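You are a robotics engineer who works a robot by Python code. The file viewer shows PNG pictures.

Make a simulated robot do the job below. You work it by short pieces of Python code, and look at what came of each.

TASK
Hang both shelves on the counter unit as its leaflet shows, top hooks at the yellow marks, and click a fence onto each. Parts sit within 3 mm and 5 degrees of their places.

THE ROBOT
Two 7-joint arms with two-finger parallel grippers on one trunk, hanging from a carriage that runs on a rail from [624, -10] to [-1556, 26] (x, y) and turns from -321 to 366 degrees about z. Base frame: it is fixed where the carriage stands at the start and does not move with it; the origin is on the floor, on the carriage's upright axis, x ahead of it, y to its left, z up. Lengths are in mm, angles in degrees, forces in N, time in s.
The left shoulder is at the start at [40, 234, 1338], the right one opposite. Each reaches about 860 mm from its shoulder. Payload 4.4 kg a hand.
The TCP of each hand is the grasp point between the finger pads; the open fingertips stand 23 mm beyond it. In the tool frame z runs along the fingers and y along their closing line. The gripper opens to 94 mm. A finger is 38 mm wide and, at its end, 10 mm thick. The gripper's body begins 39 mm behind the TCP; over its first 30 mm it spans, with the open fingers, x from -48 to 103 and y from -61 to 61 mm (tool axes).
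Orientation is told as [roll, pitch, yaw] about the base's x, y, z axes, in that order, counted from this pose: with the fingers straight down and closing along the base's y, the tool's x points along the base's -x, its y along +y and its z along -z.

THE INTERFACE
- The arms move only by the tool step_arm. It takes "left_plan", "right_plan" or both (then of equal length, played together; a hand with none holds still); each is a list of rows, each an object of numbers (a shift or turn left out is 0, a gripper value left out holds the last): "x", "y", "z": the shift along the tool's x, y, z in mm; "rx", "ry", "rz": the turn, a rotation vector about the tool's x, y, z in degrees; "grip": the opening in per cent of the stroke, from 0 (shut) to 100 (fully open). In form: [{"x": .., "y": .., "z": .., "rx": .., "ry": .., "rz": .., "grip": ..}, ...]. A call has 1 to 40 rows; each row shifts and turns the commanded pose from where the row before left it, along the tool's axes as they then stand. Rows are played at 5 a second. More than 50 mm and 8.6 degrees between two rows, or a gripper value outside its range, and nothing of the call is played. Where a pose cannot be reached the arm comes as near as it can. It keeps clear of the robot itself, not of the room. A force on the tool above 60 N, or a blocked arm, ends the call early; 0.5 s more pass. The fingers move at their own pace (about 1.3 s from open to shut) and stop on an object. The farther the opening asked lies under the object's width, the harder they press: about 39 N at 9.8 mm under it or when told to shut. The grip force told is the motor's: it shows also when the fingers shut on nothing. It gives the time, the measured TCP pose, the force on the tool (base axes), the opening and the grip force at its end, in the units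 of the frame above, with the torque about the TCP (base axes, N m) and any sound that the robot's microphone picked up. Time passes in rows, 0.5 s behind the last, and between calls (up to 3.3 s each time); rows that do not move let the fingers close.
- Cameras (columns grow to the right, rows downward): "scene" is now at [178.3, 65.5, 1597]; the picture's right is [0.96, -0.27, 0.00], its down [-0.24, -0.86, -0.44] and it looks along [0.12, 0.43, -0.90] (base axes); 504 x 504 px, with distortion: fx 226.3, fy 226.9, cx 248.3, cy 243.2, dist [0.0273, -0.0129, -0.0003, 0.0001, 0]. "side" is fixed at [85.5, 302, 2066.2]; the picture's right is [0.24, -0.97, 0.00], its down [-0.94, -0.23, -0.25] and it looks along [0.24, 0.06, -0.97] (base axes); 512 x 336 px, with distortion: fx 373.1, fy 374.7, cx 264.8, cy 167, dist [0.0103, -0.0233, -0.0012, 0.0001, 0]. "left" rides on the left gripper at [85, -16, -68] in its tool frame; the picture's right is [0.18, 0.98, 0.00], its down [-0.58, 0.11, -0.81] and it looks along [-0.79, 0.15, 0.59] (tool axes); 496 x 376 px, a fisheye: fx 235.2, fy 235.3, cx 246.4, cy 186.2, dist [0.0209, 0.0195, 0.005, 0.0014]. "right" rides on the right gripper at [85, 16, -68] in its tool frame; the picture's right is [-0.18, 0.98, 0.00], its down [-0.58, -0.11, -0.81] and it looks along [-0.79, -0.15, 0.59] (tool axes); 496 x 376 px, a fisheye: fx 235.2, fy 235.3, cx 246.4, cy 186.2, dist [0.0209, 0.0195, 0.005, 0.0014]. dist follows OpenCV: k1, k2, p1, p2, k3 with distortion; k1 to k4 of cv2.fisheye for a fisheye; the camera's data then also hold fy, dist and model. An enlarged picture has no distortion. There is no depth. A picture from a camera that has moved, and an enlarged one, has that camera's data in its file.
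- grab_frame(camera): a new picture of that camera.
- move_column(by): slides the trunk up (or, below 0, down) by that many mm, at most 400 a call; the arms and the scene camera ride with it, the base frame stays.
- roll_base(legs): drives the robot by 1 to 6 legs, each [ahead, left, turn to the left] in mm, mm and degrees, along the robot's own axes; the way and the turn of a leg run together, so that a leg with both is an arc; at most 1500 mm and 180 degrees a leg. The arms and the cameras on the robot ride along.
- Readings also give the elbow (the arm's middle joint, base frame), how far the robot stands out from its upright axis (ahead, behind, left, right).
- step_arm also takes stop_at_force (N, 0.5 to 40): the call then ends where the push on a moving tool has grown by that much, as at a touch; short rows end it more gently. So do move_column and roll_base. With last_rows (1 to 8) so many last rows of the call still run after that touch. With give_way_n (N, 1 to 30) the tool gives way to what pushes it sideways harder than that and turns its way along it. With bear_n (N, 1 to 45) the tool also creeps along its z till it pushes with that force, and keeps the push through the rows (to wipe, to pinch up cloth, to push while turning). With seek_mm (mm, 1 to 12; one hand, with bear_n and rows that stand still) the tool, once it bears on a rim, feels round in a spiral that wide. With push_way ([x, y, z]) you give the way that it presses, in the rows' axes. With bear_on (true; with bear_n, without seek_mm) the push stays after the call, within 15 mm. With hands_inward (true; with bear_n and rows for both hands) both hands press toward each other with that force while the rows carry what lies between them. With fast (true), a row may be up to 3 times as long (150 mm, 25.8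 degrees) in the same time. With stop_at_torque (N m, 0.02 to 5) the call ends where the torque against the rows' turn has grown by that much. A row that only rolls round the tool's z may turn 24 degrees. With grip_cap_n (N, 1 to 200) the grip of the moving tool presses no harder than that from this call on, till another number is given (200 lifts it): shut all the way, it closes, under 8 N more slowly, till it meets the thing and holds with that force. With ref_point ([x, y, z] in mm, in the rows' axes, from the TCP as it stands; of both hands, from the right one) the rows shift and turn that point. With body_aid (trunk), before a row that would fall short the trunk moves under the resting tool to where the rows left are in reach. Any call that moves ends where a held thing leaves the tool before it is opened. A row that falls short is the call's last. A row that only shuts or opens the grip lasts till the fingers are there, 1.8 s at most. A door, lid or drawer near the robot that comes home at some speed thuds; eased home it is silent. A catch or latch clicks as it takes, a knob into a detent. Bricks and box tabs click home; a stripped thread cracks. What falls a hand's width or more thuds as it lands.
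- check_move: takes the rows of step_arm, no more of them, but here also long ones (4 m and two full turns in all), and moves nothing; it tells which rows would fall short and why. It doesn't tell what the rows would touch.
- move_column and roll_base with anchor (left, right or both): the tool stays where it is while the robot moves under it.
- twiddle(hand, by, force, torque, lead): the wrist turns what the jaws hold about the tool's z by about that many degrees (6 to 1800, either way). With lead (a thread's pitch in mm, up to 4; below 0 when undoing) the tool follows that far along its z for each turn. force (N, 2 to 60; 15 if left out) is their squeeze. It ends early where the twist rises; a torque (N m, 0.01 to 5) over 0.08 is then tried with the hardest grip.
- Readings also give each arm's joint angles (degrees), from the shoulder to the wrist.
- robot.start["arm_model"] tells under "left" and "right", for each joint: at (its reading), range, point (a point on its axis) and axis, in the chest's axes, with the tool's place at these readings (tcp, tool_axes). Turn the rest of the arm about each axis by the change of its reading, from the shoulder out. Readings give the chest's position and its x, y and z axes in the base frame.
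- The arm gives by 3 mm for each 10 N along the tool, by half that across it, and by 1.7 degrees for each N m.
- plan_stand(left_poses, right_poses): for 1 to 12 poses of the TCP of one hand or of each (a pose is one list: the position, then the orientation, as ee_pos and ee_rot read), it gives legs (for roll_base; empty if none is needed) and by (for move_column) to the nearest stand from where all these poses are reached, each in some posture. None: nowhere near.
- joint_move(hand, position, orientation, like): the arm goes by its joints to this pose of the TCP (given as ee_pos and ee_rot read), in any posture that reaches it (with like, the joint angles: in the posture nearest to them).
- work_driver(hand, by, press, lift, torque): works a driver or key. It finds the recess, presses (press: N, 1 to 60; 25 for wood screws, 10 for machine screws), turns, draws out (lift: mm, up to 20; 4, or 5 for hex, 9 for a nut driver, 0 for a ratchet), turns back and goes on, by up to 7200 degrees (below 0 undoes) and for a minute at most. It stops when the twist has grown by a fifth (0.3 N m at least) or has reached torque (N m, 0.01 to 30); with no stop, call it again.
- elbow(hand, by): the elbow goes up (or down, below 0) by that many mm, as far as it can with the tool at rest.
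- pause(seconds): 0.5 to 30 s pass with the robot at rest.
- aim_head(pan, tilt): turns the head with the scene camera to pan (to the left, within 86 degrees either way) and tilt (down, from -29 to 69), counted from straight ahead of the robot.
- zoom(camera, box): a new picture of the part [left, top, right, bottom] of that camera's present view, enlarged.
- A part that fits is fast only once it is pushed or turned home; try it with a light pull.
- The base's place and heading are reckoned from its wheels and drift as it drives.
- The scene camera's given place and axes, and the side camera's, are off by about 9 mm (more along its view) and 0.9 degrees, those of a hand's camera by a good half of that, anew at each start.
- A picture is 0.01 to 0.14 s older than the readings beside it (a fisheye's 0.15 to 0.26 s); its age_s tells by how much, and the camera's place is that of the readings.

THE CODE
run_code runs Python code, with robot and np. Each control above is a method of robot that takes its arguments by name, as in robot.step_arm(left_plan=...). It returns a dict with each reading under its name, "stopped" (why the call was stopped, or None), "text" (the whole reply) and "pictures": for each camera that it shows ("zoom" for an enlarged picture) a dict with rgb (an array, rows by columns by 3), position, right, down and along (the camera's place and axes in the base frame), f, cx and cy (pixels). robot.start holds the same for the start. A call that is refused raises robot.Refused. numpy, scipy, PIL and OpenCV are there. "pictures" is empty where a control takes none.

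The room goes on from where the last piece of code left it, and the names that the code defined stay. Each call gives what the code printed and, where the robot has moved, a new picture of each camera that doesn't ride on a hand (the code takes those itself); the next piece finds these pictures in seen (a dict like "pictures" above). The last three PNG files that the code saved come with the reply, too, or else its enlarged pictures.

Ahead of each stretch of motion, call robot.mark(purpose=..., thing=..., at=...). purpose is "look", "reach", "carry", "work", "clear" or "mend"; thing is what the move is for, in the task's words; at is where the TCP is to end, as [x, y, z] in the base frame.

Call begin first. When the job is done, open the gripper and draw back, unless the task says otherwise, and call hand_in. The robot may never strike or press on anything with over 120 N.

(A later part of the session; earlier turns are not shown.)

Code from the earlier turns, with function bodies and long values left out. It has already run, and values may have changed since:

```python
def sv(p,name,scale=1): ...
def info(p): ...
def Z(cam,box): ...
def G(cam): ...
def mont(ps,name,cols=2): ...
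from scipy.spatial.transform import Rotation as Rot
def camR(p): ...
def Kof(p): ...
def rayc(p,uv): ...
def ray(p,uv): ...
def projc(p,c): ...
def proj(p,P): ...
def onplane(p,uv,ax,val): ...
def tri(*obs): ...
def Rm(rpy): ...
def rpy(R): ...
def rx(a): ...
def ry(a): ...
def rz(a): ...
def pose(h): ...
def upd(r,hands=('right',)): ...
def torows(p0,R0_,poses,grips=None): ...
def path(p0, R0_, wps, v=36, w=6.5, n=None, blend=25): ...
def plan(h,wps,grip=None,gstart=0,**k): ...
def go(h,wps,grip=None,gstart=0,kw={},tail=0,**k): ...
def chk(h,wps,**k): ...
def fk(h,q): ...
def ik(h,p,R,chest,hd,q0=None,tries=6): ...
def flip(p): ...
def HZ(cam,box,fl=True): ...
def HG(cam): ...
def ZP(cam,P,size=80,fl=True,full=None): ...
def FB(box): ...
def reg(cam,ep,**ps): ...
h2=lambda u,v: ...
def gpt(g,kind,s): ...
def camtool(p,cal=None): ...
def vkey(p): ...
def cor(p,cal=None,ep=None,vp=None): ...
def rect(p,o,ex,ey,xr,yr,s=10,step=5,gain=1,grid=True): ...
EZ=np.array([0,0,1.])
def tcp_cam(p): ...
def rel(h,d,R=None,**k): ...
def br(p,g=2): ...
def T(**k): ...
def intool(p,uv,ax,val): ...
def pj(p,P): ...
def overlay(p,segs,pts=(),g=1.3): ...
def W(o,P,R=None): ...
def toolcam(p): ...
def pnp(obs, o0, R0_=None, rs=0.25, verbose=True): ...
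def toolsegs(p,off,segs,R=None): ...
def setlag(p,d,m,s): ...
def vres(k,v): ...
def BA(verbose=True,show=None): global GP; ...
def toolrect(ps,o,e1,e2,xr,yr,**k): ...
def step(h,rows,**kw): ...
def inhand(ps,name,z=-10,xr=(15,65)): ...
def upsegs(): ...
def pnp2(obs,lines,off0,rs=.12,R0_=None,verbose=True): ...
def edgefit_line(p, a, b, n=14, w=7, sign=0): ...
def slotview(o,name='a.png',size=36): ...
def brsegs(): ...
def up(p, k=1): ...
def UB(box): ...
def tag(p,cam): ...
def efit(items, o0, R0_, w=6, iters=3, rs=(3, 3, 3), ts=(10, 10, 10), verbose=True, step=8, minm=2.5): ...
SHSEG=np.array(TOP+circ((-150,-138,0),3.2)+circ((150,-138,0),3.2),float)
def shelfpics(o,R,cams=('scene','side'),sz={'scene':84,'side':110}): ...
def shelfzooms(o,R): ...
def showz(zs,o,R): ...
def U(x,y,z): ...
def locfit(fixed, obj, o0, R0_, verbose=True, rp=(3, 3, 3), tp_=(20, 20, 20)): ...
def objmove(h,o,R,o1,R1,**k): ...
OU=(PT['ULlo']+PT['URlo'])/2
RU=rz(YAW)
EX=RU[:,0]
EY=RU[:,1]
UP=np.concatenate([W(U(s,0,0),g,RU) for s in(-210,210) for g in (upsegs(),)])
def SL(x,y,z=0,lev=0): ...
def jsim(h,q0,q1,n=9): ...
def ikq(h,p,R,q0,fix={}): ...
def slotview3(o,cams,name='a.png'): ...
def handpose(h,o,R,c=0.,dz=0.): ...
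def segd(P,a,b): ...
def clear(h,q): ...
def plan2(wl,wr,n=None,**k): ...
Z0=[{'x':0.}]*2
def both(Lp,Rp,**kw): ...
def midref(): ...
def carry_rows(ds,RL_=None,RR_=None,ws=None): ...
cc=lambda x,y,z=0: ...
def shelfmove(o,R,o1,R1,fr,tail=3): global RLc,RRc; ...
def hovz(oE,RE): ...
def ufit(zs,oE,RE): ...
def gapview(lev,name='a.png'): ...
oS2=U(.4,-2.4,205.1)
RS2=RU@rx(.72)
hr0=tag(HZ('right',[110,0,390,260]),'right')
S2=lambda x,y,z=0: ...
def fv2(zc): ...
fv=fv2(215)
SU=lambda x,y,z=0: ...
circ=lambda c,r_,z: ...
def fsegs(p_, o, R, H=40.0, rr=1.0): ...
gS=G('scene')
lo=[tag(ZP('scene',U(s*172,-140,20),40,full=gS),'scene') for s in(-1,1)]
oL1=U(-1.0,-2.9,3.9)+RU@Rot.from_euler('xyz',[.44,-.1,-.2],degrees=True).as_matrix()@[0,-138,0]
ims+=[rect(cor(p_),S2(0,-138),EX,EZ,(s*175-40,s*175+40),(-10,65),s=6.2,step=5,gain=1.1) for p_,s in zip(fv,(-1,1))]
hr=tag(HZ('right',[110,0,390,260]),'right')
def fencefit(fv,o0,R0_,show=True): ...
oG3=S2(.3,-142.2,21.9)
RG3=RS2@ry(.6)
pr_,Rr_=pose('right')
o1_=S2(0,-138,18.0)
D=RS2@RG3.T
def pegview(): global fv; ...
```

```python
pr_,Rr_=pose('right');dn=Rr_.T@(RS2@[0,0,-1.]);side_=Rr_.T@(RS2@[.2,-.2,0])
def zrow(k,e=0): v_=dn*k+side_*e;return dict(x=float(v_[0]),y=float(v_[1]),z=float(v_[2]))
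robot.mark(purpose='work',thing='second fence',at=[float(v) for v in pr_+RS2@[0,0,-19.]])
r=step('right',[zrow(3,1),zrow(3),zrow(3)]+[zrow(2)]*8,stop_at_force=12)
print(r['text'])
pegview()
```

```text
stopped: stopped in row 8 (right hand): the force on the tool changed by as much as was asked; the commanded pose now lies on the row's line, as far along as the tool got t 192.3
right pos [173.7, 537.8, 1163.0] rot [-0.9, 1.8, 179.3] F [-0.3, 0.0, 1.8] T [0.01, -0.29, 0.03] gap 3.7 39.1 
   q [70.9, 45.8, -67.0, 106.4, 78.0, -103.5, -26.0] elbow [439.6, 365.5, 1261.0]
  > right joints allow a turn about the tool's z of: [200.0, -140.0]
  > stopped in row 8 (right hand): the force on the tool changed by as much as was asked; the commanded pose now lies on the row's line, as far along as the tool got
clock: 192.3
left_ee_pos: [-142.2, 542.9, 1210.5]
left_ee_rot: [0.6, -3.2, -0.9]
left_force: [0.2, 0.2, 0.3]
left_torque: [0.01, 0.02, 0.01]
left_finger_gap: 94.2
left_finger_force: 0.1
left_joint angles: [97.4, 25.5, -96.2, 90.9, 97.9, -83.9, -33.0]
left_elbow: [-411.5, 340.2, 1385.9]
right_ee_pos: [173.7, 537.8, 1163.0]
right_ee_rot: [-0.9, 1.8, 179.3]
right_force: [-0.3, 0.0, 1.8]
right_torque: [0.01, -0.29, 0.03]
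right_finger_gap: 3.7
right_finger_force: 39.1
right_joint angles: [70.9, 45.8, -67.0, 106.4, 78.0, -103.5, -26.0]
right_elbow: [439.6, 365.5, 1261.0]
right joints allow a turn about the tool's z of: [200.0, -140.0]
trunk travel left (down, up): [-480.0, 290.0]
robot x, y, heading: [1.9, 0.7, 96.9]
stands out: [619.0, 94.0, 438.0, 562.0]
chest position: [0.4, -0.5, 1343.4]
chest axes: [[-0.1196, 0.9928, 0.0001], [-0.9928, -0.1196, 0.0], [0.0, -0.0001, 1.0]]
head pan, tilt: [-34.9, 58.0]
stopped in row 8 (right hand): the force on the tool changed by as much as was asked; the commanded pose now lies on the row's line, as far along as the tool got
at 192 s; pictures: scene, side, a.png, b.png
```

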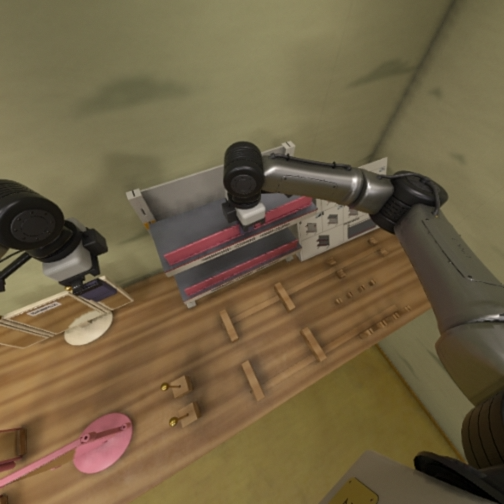

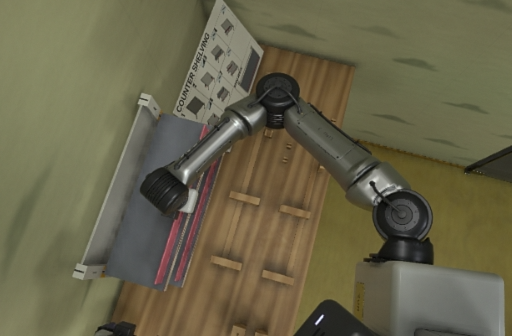

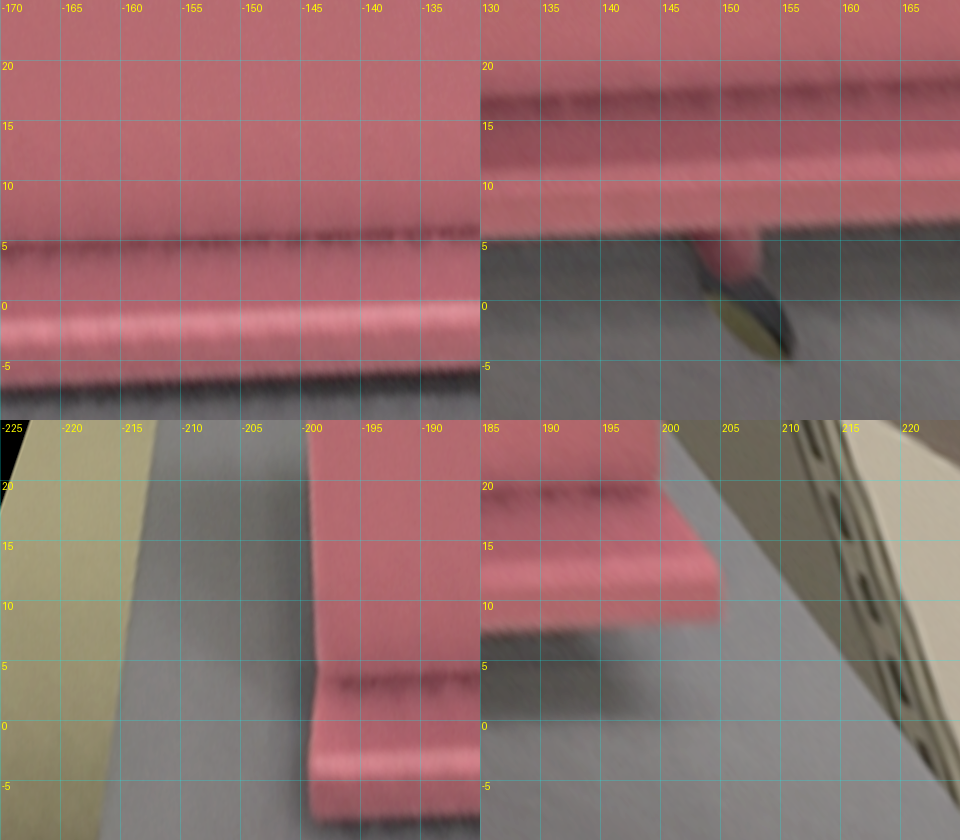

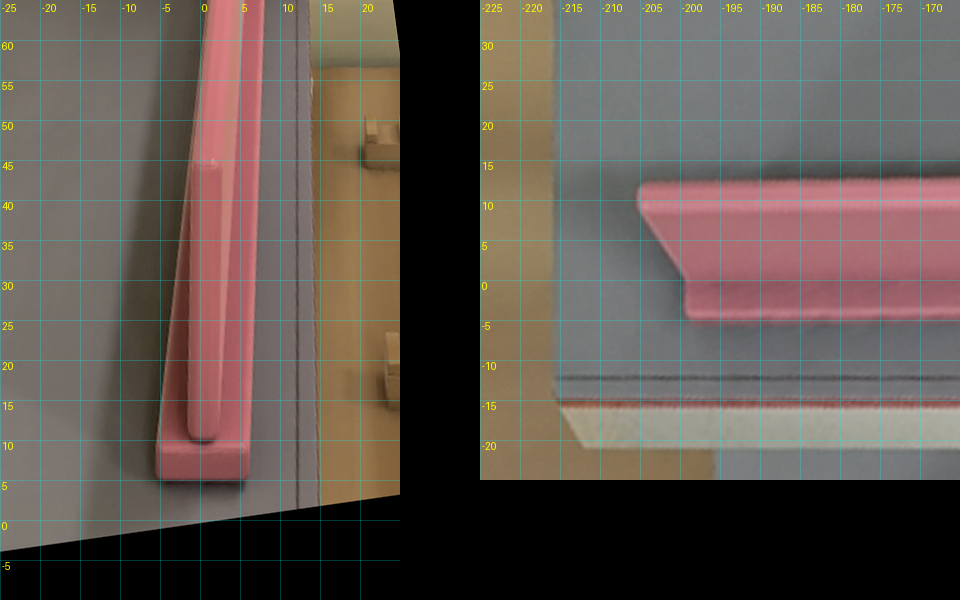

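```python
gS=G('scene');gD=G('side')
z1=tag(ZP('scene',S2(151,-138,3),14,full=gS),'scene');z2=tag(ZP('side',S2(200,-138,40),30,full=gD),'side')
hr=tag(HZ('right',[110,0,390,260]),'right')
mont([br(z1,1.5),br(z2,1.2),rect(cor(z1),S2(0,-138),EX,EY,(140,165),(-10,15),s=20,step=5,gain=1.5),rect(cor(z2),S2(0,-138,54.5),EX,EY,(185,210),(-12,13),s=20,step=5,gain=1.1)],'a.png')
mont([rect(cor(hr),S2(0,-138),EX,EY,(-20,80),(-25,25),s=10,step=5,gain=1.1)],'b.png',1)
zs=hovz(oS2,RS2);o5,R5=efit([(cor(p_),SHSEG[:4]) for p_ in zs[:3]+zs[4:7]],oS2+[1.7,0,0],RS2,w=3,rs=(.1,.1,1));print(RU.T@(o5-OU))
gv=gapview(200,'c.png')
```

```text
fit [ 176.45  673.35 1127.74] rot [ 0.67 -0.35 -1.03] n 280 med px 0.2523252912922789 sd [0.12 0.28 0.38 0.16 0.12 0.08]
[  2.02  -3.56 207.54]
scene -1 dz/dy -1.076663464534925 dx/dy -0.13957528133577207
scene 1 dz/dy -1.076663464534925 dx/dy 0.8025010058136721
side -1 dz/dy -2.5257524481606217 dx/dy -0.3328437704205222
side 1 dz/dy -2.5257524481606213 dx/dy 0.7833454637252397
at 192 s; pictures: a.png, b.png, c.png
```

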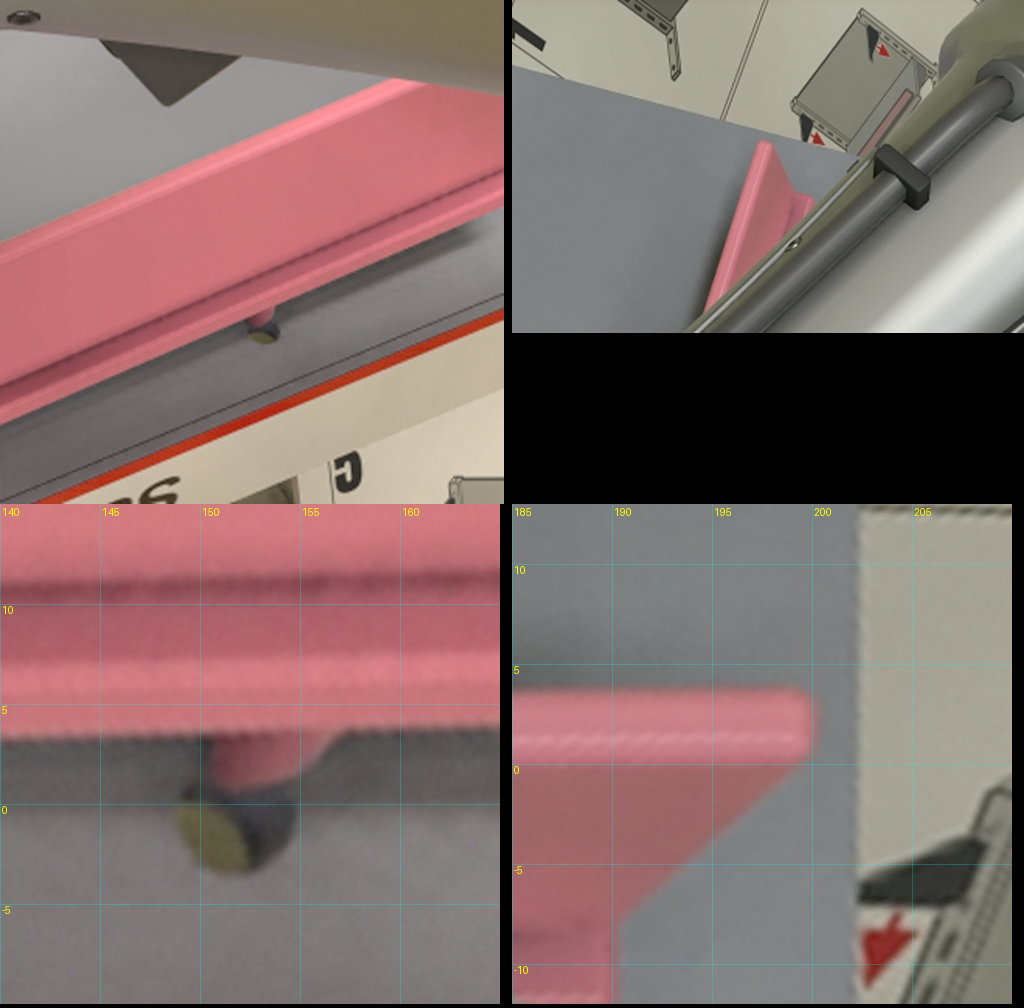

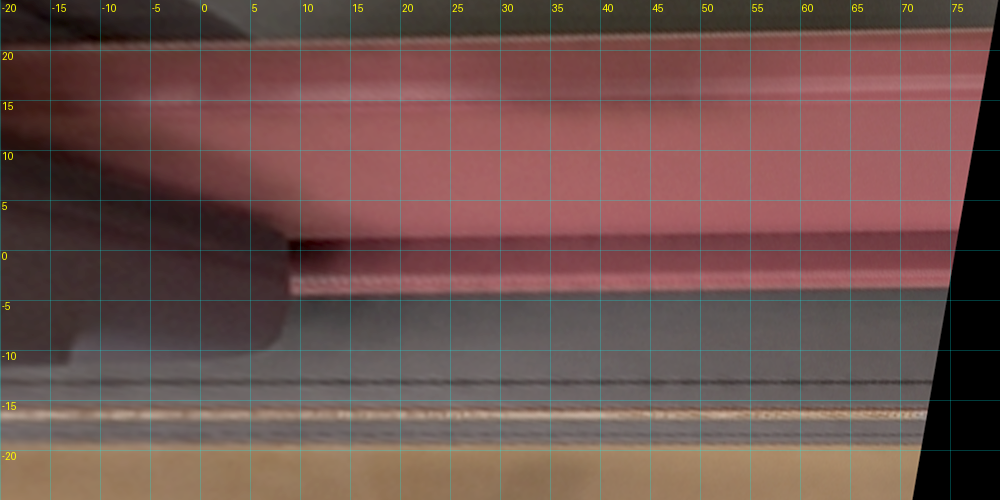

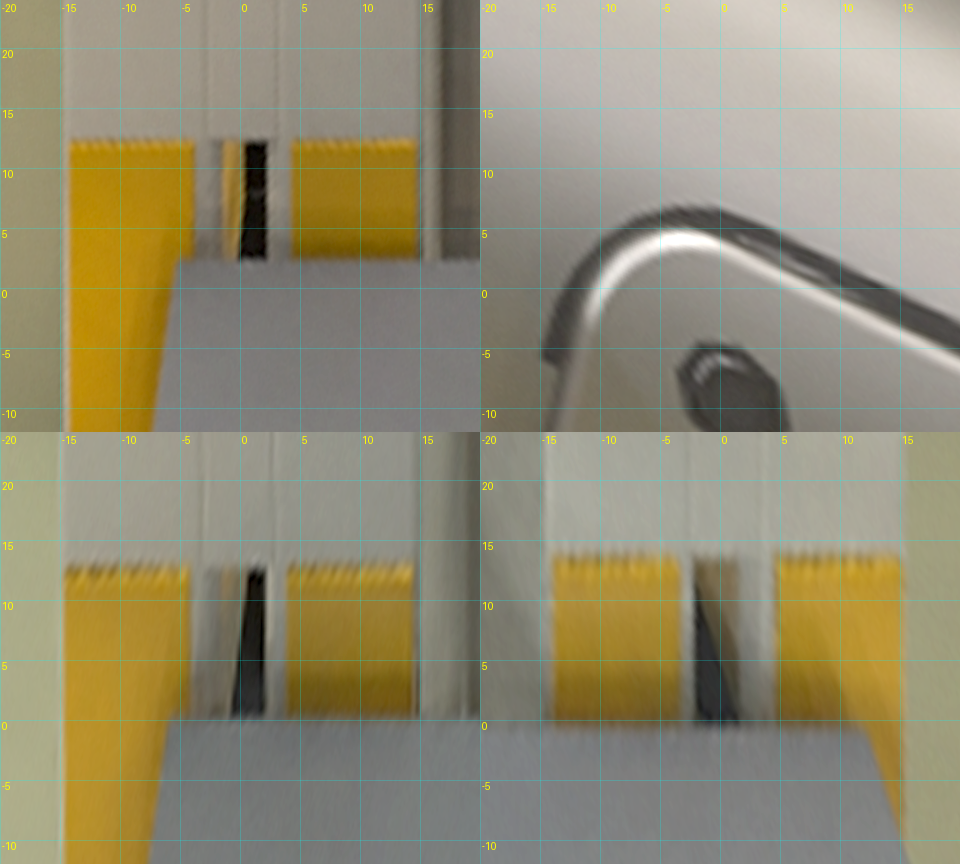

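```python
pr_,Rr_=pose('right');piv=S2(-148.3,-138,0);D=rz(-.62)
robot.mark(purpose='mend',thing='second fence',at=[float(v) for v in piv+D@(pr_-piv)])
r=go('right',[(piv+D@(pr_-piv),D@Rr_)],n=3,tail=3)
pegview()
```

```text
stopped: None t 193.6
right pos [173.8, 535.2, 1163.7] rot [-1.0, 0.6, 178.6] F [0.7, 1.8, -0.6] T [0.05, -0.02, 0.13] gap 3.7 39.4 
   q [70.3, 46.3, -66.4, 107.0, 78.3, -102.4, -25.2] elbow [443.8, 361.8, 1260.4]
  > right joints allow a turn about the tool's z of: [200.0, -140.0]
at 194 s; pictures: scene, side, a.png, b.png
```

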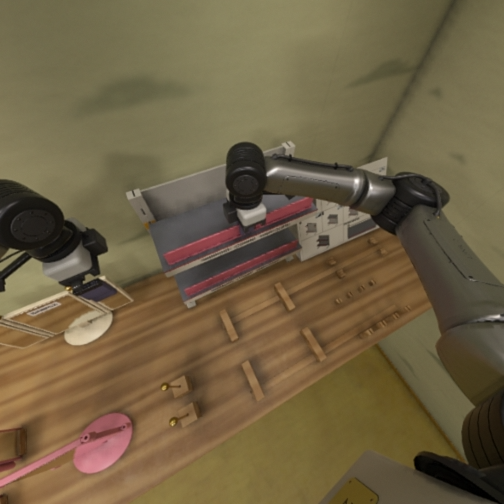

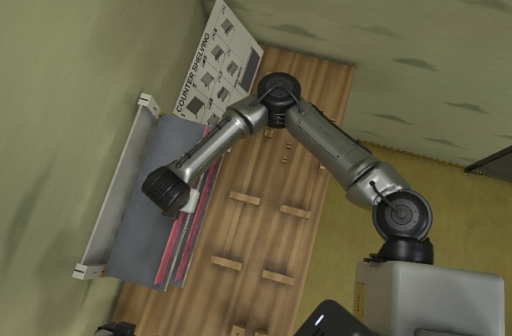

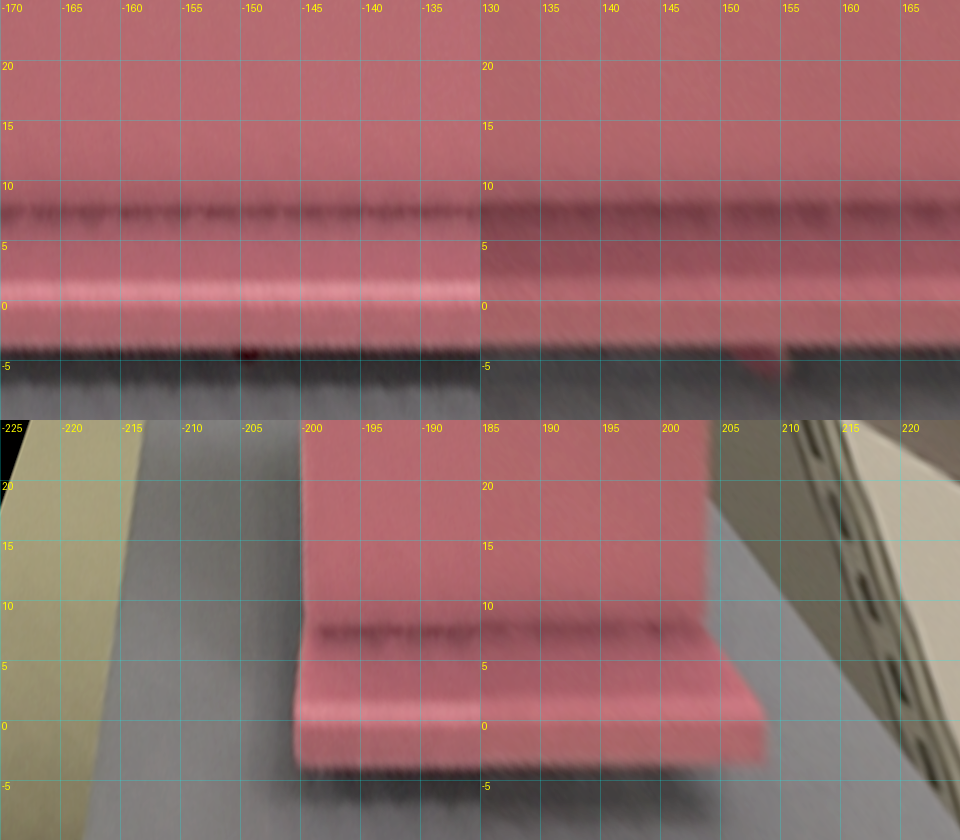

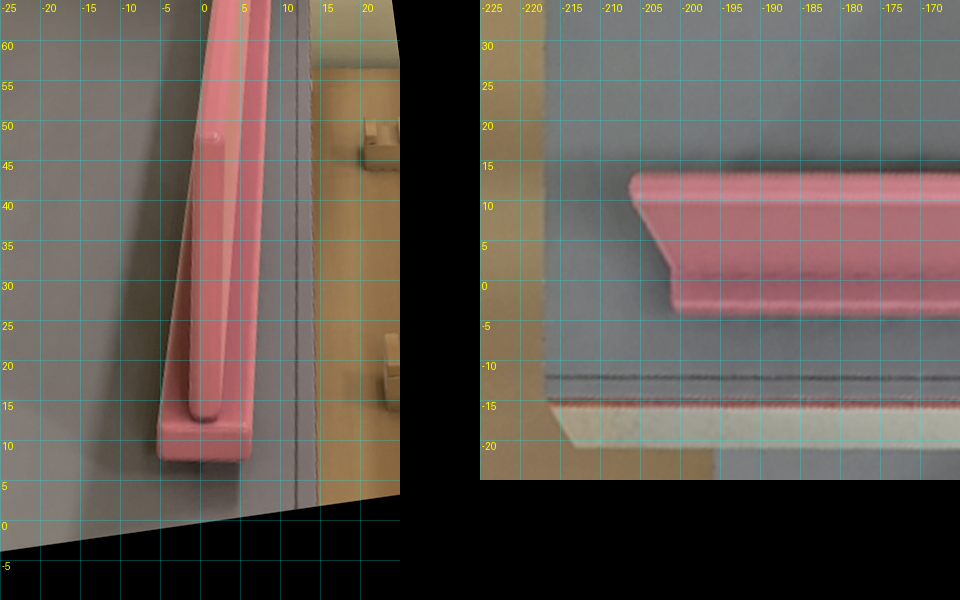

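```python
pr_,Rr_=pose('right');dn=Rr_.T@(RS2@[0,0,-1.]);side_=Rr_.T@(RS2@[-.3,.9,0])
robot.mark(purpose='work',thing='second fence',at=[float(v) for v in pr_+RS2@[0,0,-6.]])
r0=zrow(2,1);r0['rz']=-.15
r=step('right',[r0]+[zrow(2)]*2+[zrow(1.5)]*5,stop_at_force=16)
pegview()
```

```text
stopped: None t 195.3
right pos [174.0, 535.8, 1156.0] rot [-0.8, 0.0, 178.5] F [0.6, -4.1, 13.9] T [-0.17, 0.22, 0.15] gap 3.7 39.3 
   q [69.5, 46.3, -66.4, 106.7, 78.0, -101.6, -25.4] elbow [449.1, 360.9, 1258.0]
  > right joints allow a turn about the tool's z of: [200.0, -140.0]
  > heard: snap
at 195 s; pictures: scene, side, a.png, b.png
```

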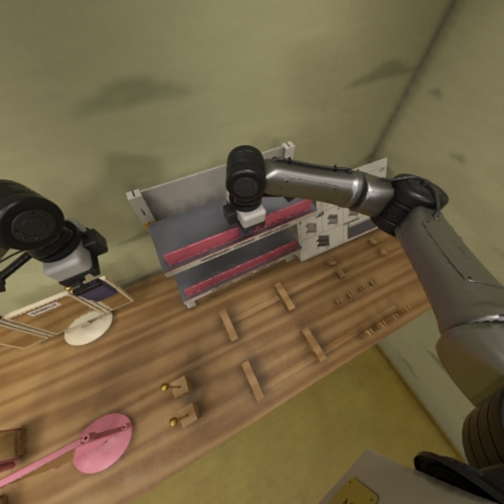

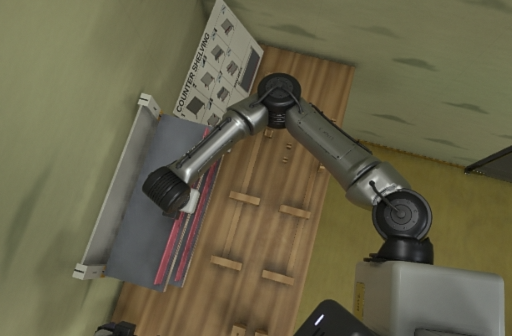

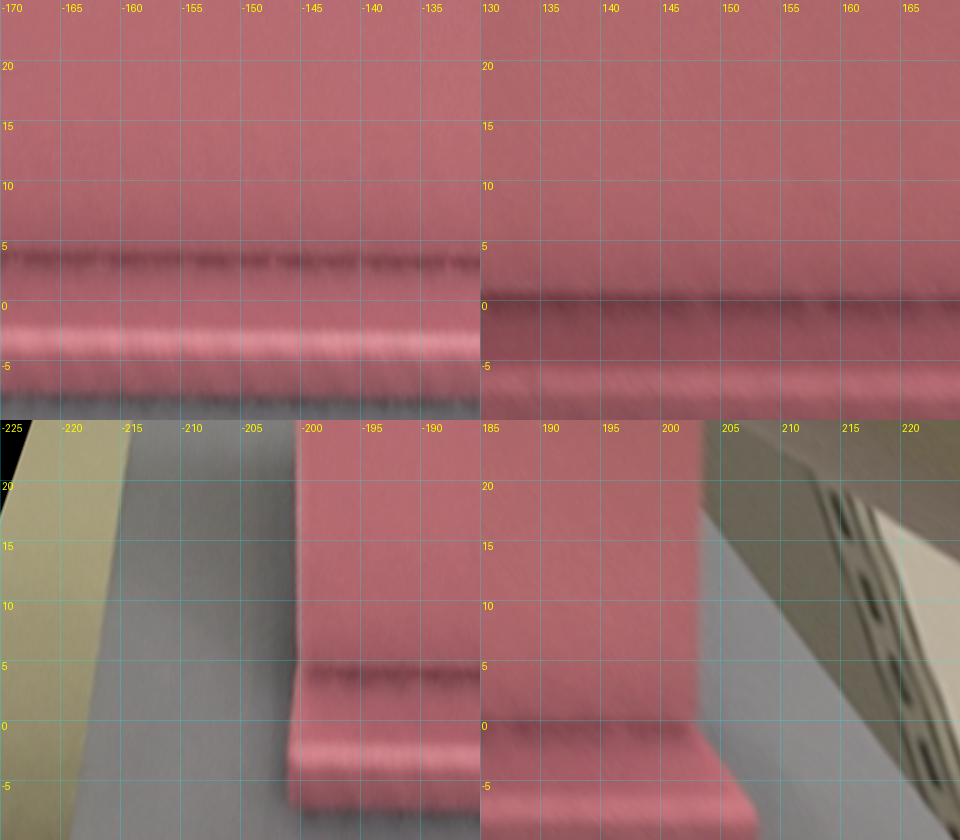

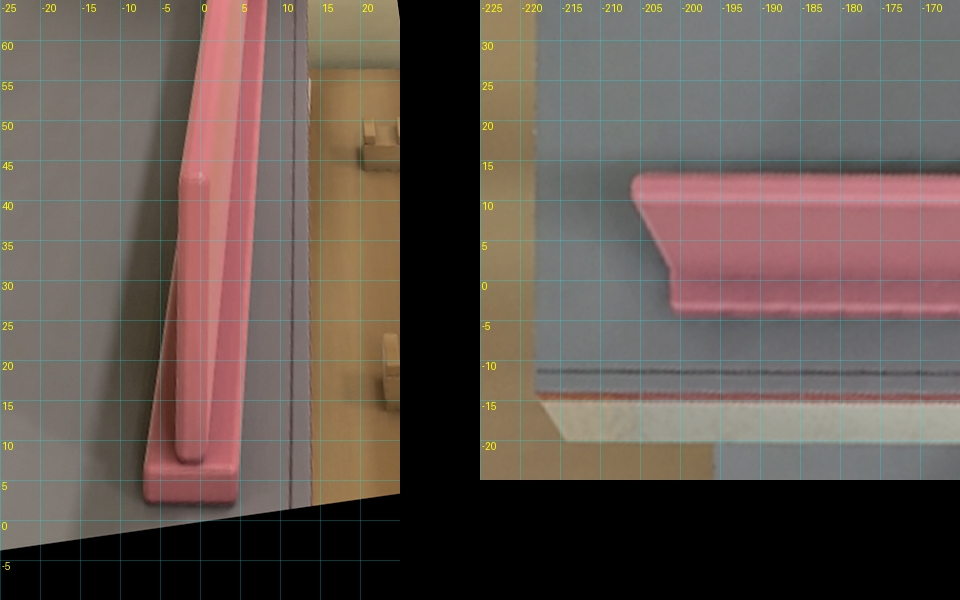

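```python
zs=hovz(oS2,RS2)
sg=np.array([((-215,-153,0),(215,-153,0)),((-217,-150,0),(-217,-5,0)),((217,-150,0),(217,-5,0)),((-215,0,0),(215,0,0))],float)
o5,R5=efit([(cor(p_),sg) for p_ in [zs[0],zs[2],zs[3],zs[4],zs[5],zs[6]]],oS2,RS2@rz(-.3),w=5,rs=(.1,.1,1));print(RU.T@(o5-OU),Rot.from_matrix(RU.T@R5).as_euler('xyz',degrees=True))
ims=[overlay(cor(p_),np.concatenate([W(o5,sg,R5),UP])) for p_ in zs];mont(ims[:4],'a.png');mont(ims[4:],'b.png')
gv=gapview(200,'c.png')
```

```text
fit [ 174.83  673.45 1126.03] rot [ 0.7   0.02 -1.3 ] n 311 med px 0.26586987057752925 sd [0.11 0.2  0.28 0.11 0.09 0.06]
[  0.4   -3.49 205.83] [ 0.7   0.02 -0.29]
scene -1 dz/dy -1.0775979966649396 dx/dy -0.14006135537083642
scene 1 dz/dy -1.0775979966649396 dx/dy 0.8022382633284708
side -1 dz/dy -2.5257524481606217 dx/dy -0.3328437704205222
side 1 dz/dy -2.5257524481606213 dx/dy 0.7833454637252397
at 195 s; pictures: a.png, b.png, c.png
```

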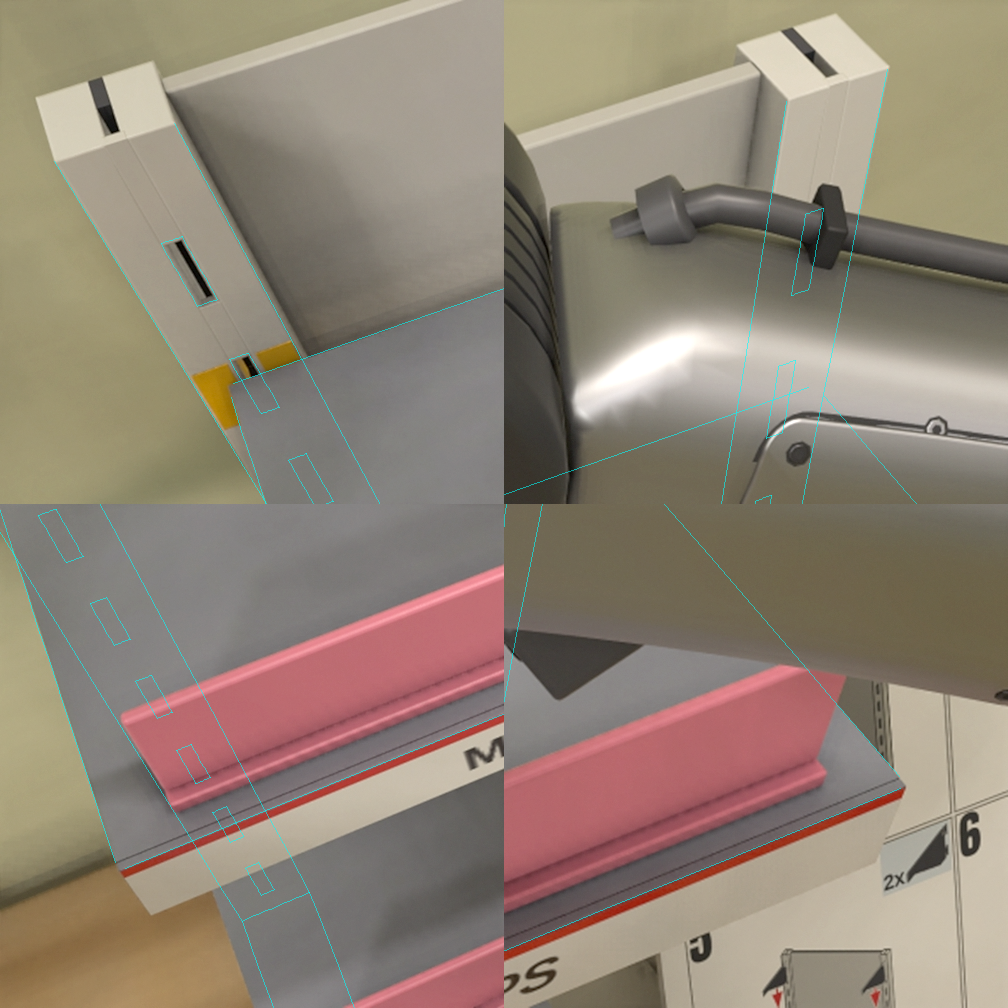

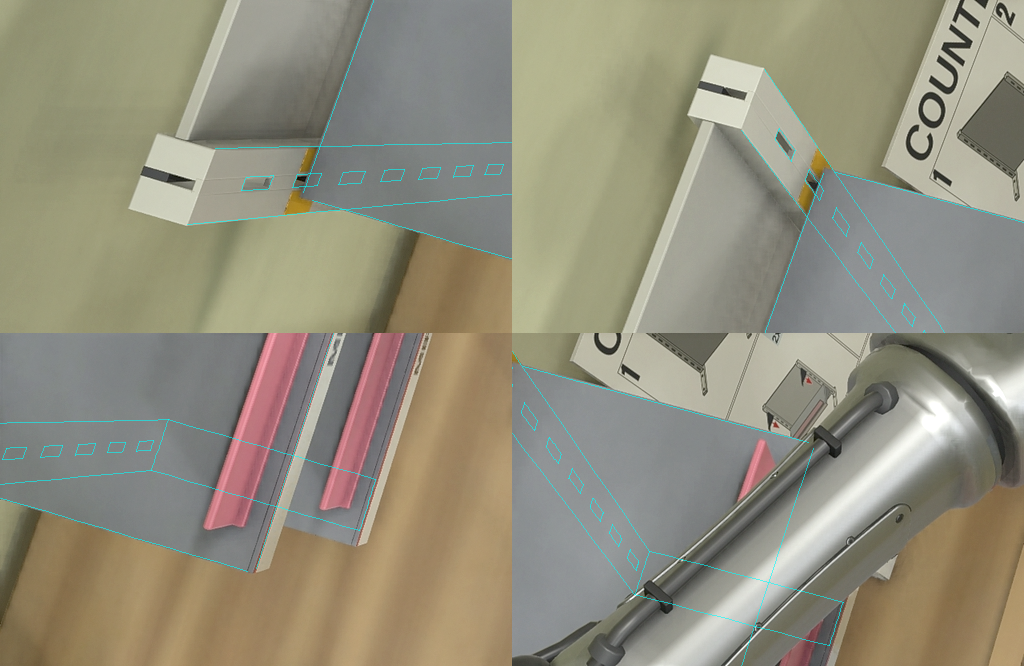

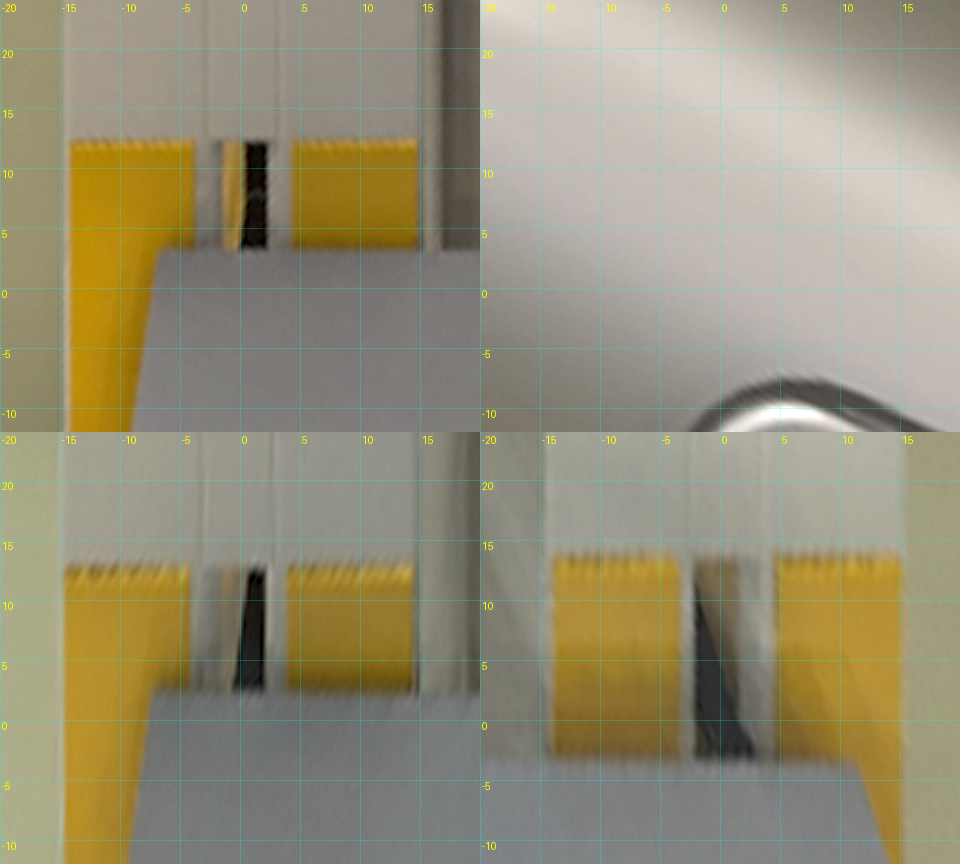

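```python
pr_,Rr_=pose('right');dn=Rr_.T@(RS2@[0,0,-1.]);side_=Rr_.T@(RS2@[0,-.3,0])
robot.mark(purpose='work',thing='second fence',at=[float(v) for v in pr_+RS2@[0,0,2.]])
rows=[zrow(-2.5,1),zrow(-2.5),zrow(-2),zrow(-1.5)]
for k in range(4): rows[k]['rz']=-.09
r=step('right',rows+[{'x':0.}]*3);print(r['right_mean force'])
def fenceseat():
    global fv
    fv=fv2(205)
    ims=[rect(cor(p_),S2(0,-138),EX,EZ,(s*190-40,s*190+40),(-35,10),s=6,step=5,gain=1.2) for p_,s in zip(fv,(-1,1))]
    ims+=[rect(cor(fv[4]),S2(-200,-138),-EY,EZ,(-25,25),(-10,35),s=6,step=5,gain=1.1)]
    mont(ims,'a.png')
fenceseat();gv=gapview(200,'c.png')
```

```text
stopped: None t 196.8
right pos [174.0, 535.7, 1156.4] rot [-0.8, 0.0, 178.5] F [0.1, 1.3, -4.9] T [-0.13, 0.38, 0.04] gap 3.7 38.7 
   q [69.6, 46.3, -66.4, 106.6, 78.1, -101.7, -25.6] elbow [449.1, 360.9, 1258.0]
  > right joints allow a turn about the tool's z of: [200.0, -140.0]
[0.47, 1.68, -4.77]
scene -1 dz/dy -1.0759473530597976 dx/dy -0.13951792413048308
scene 1 dz/dy -1.0759473530597976 dx/dy 0.8021317965225888
side -1 dz/dy -2.5257524481606217 dx/dy -0.3328437704205222
side 1 dz/dy -2.5257524481606213 dx/dy 0.7833454637252397
at 197 s; pictures: scene, side, a.png, c.png
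```

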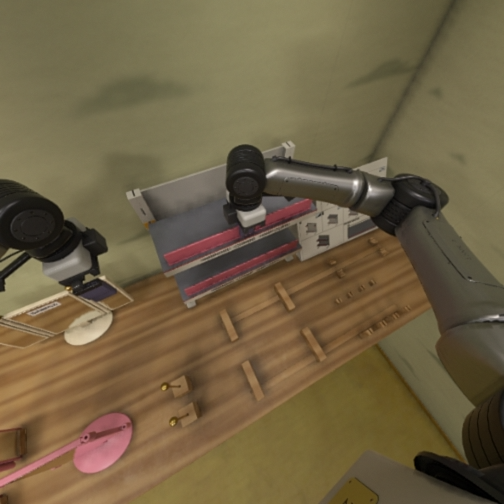

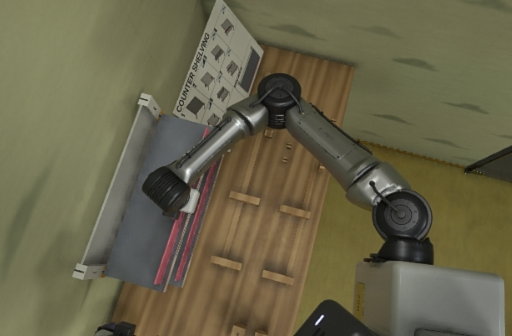

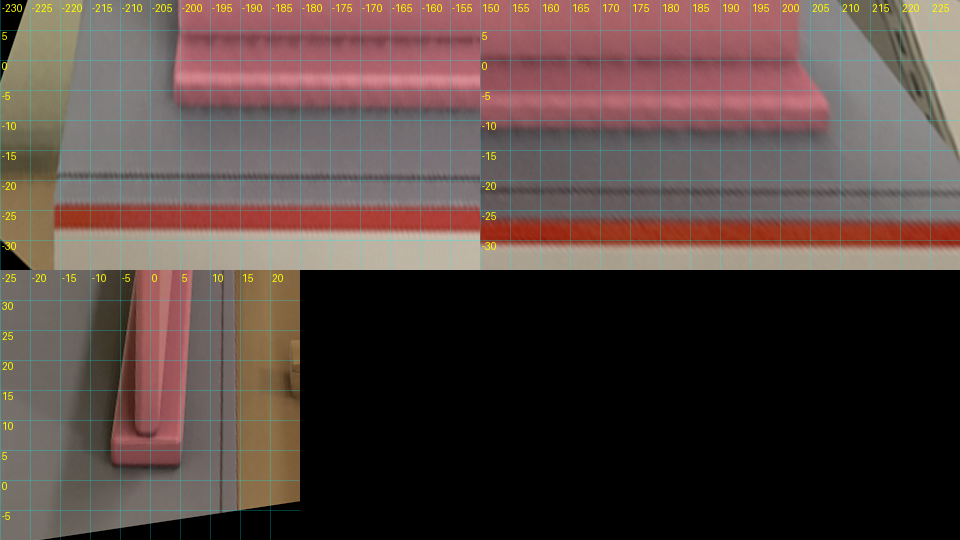

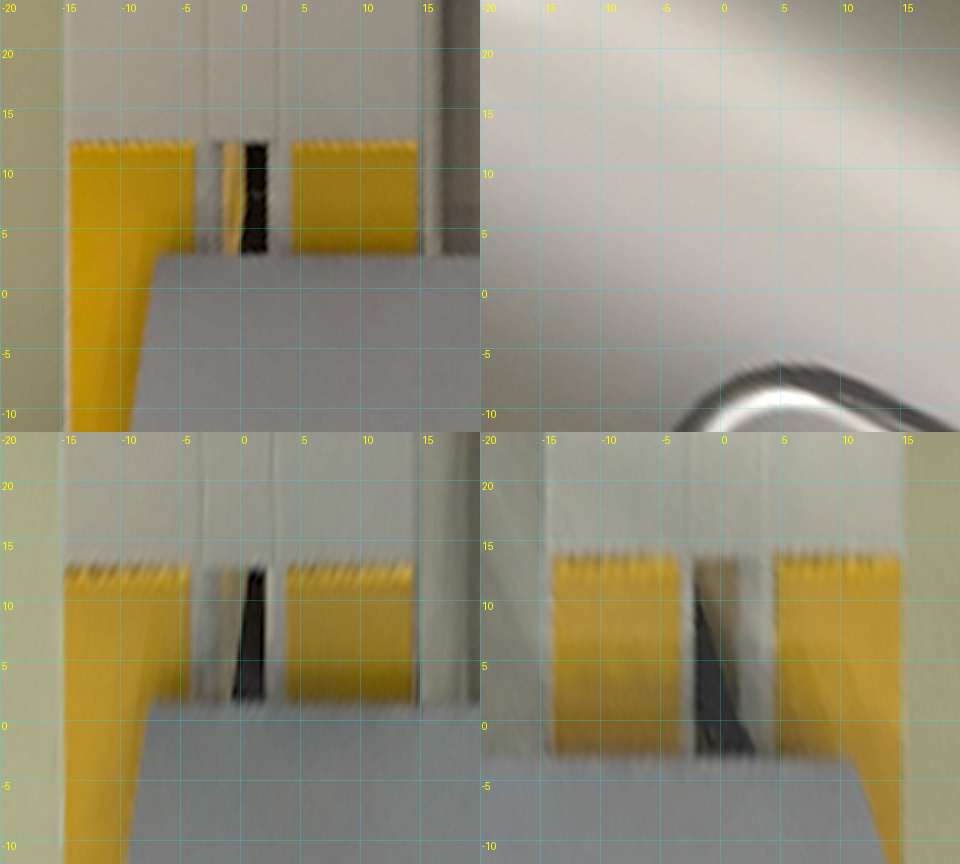

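```python
(pl_,Rl_),(pr_,Rr_)=pose('left'),pose('right')
wr=[(pr_+[0,0,62],Rr_),(np.array([330,410,1215.]),Rr_)];wl=[(pl_+[-8,-20,4],Rl_),(np.array([-175,420,1220.]),Rl_)]
Lp,Rp=plan2(wl,wr,v=32,blend=20)
for i,(q_,Qn) in enumerate(path(pr_,Rr_,wr,n=len(Rp),v=32,blend=20)): print(i,q_.round())
print(robot.check_move(left_plan=Lp,right_plan=Rp)['text'])
```

```text
0 [ 174.  536. 1168.]
1 [ 174.  536. 1190.]
2 [ 178.  533. 1213.]
3 [ 195.  519. 1218.]
4 [ 217.  501. 1217.]
5 [ 239.  484. 1217.]
6 [ 260.  466. 1217.]
7 [ 282.  449. 1216.]
8 [ 304.  431. 1216.]
9 [ 321.  417. 1215.]
10 [ 330.  410. 1215.]
every row is in reach
at 197 s; pictures: scene, side
```

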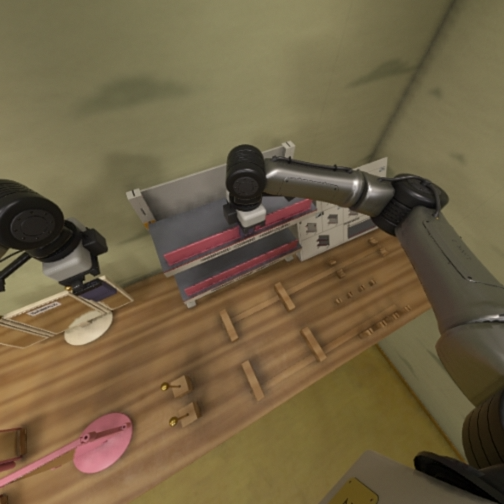

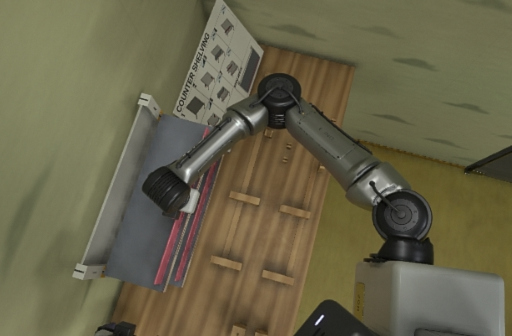

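```python
robot.mark(purpose='clear',thing='second fence',at=[330.,410.,1215.])
r=step('right',[zrow(1.2),{'grip':32.}])
fenceseat();gv=gapview(200,'c.png')
```

```text
stopped: None t 197.8
right pos [174.6, 535.8, 1158.0] rot [-0.9, 0.5, 178.9] F [0.0, -0.2, 0.1] T [0.0, 0.01, 0.02] gap 30.8 0.1 
   q [69.7, 46.3, -66.5, 106.8, 77.8, -102.0, -25.9] elbow [447.9, 361.7, 1257.1]
  > right joints allow a turn about the tool's z of: [200.0, -140.0]
scene -1 dz/dy -1.0764192772889374 dx/dy -0.13954774139471568
scene 1 dz/dy -1.0764192772889374 dx/dy 0.8023159738005315
side -1 dz/dy -2.5257524481606217 dx/dy -0.3328437704205222
side 1 dz/dy -2.5257524481606213 dx/dy 0.7833454637252397
at 198 s; pictures: scene, side, a.png, c.png
```

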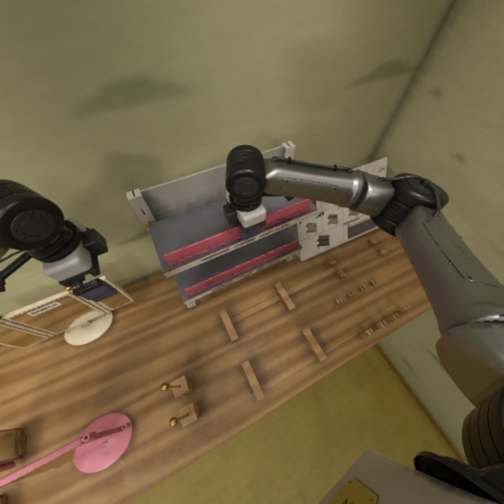

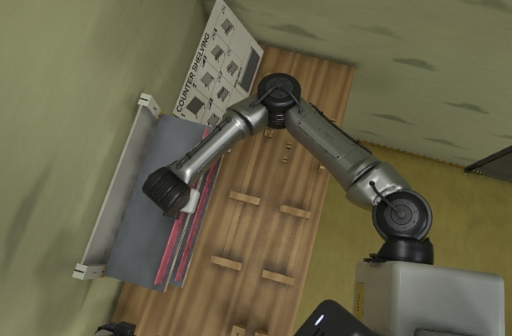

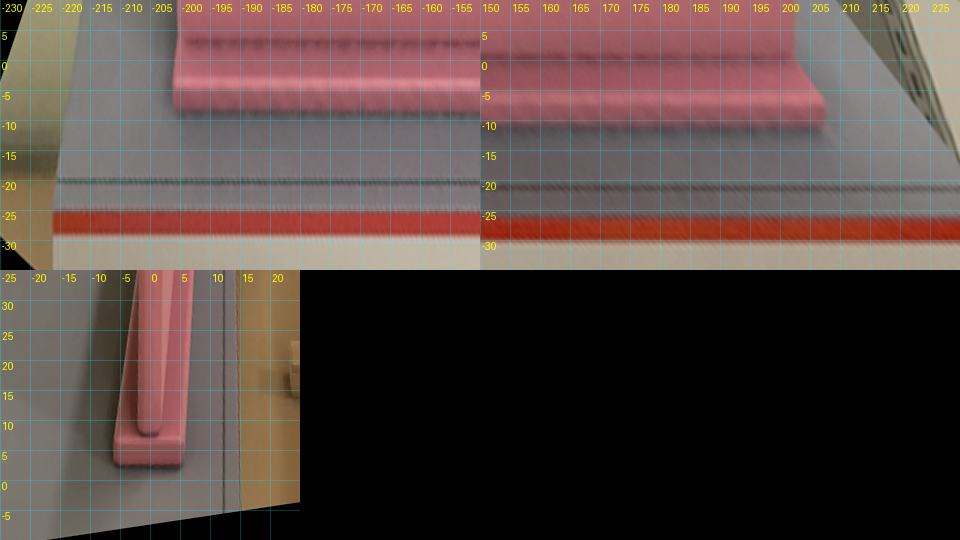

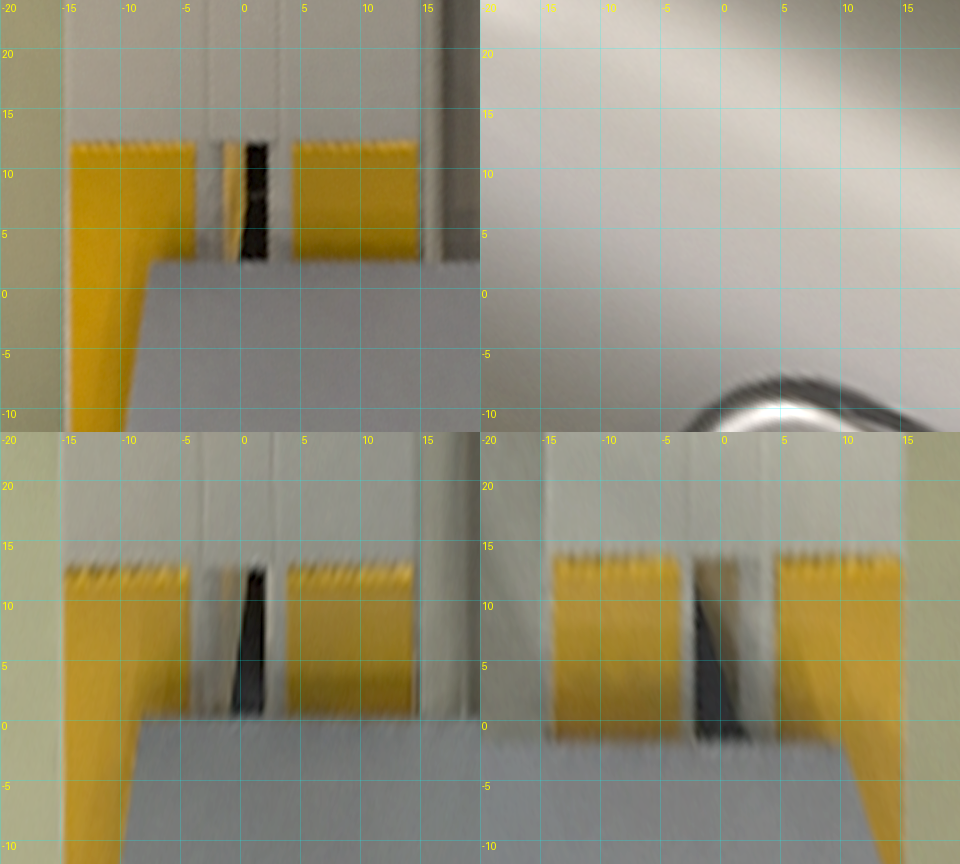

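```python
(pl_,Rl_),(pr_,Rr_)=pose('left'),pose('right')
wr=[(pr_+[0,0,62],Rr_),(np.array([330,400,1215.]),Rr_)];wl=[(np.array([-175,410,1220.]),Rl_)]
Lp,Rp=plan2(wl,wr,v=32,blend=20);Rp[2]['grip']=100.
robot.mark(purpose='clear',thing='second fence',at=[330.,400.,1215.])
r=both(Lp+Z0,Rp+Z0)
gS=G('scene');gD=G('side')
a=ZP('scene',U(0,-80,100),230,full=gS);b=ZP('side',U(0,-80,150),260,full=gD)
mont([br(a,1.2),br(b,1.2)],'a.png')
gv=gapview(200,'b.png');gv=gapview(0,'c.png')
```

```text
stopped: None t 200.5
left pos [-177.0, 409.8, 1218.9] rot [0.7, -3.2, -0.9] F [0.0, 0.0, -0.3] T [-0.01, 0.0, 0.0] gap 94.2 0.1 
   q [99.5, 40.0, -95.2, 121.2, 97.0, -83.7, -17.1] elbow [-486.4, 289.5, 1392.0]
right pos [329.0, 400.3, 1214.3] rot [-1.0, 0.4, 179.0] F [0.2, 0.9, -0.4] T [-0.01, 0.02, 0.0] gap 93.5 0.1 
   q [74.4, 81.6, -67.3, 131.8, 92.0, -96.6, -32.3] elbow [582.4, 192.5, 1334.5]
  > left joints allow a turn about the tool's z of: [150.0, -190.0]
  > right joints allow a turn about the tool's z of: [200.0, -140.0]
scene -1 dz/dy -1.082498653351386 dx/dy -0.139573656744654
scene 1 dz/dy -1.082498653351386 dx/dy 0.8025044338984644
side -1 dz/dy -2.5257524481606217 dx/dy -0.3328437704205222
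side 1 dz/dy -2.5257524481606213 dx/dy 0.7833454637252397
scene -1 dz/dy -1.531107267943347 dx/dy -0.139573656744654
scene 1 dz/dy -1.531107267943347 dx/dy 0.8025044338984644
side -1 dz/dy -3.057271131087175 dx/dy -0.3328437704205222
side 1 dz/dy -3.0572711310871745 dx/dy 0.7833454637252397
at 201 s; pictures: scene, side, a.png, b.png, c.png
```

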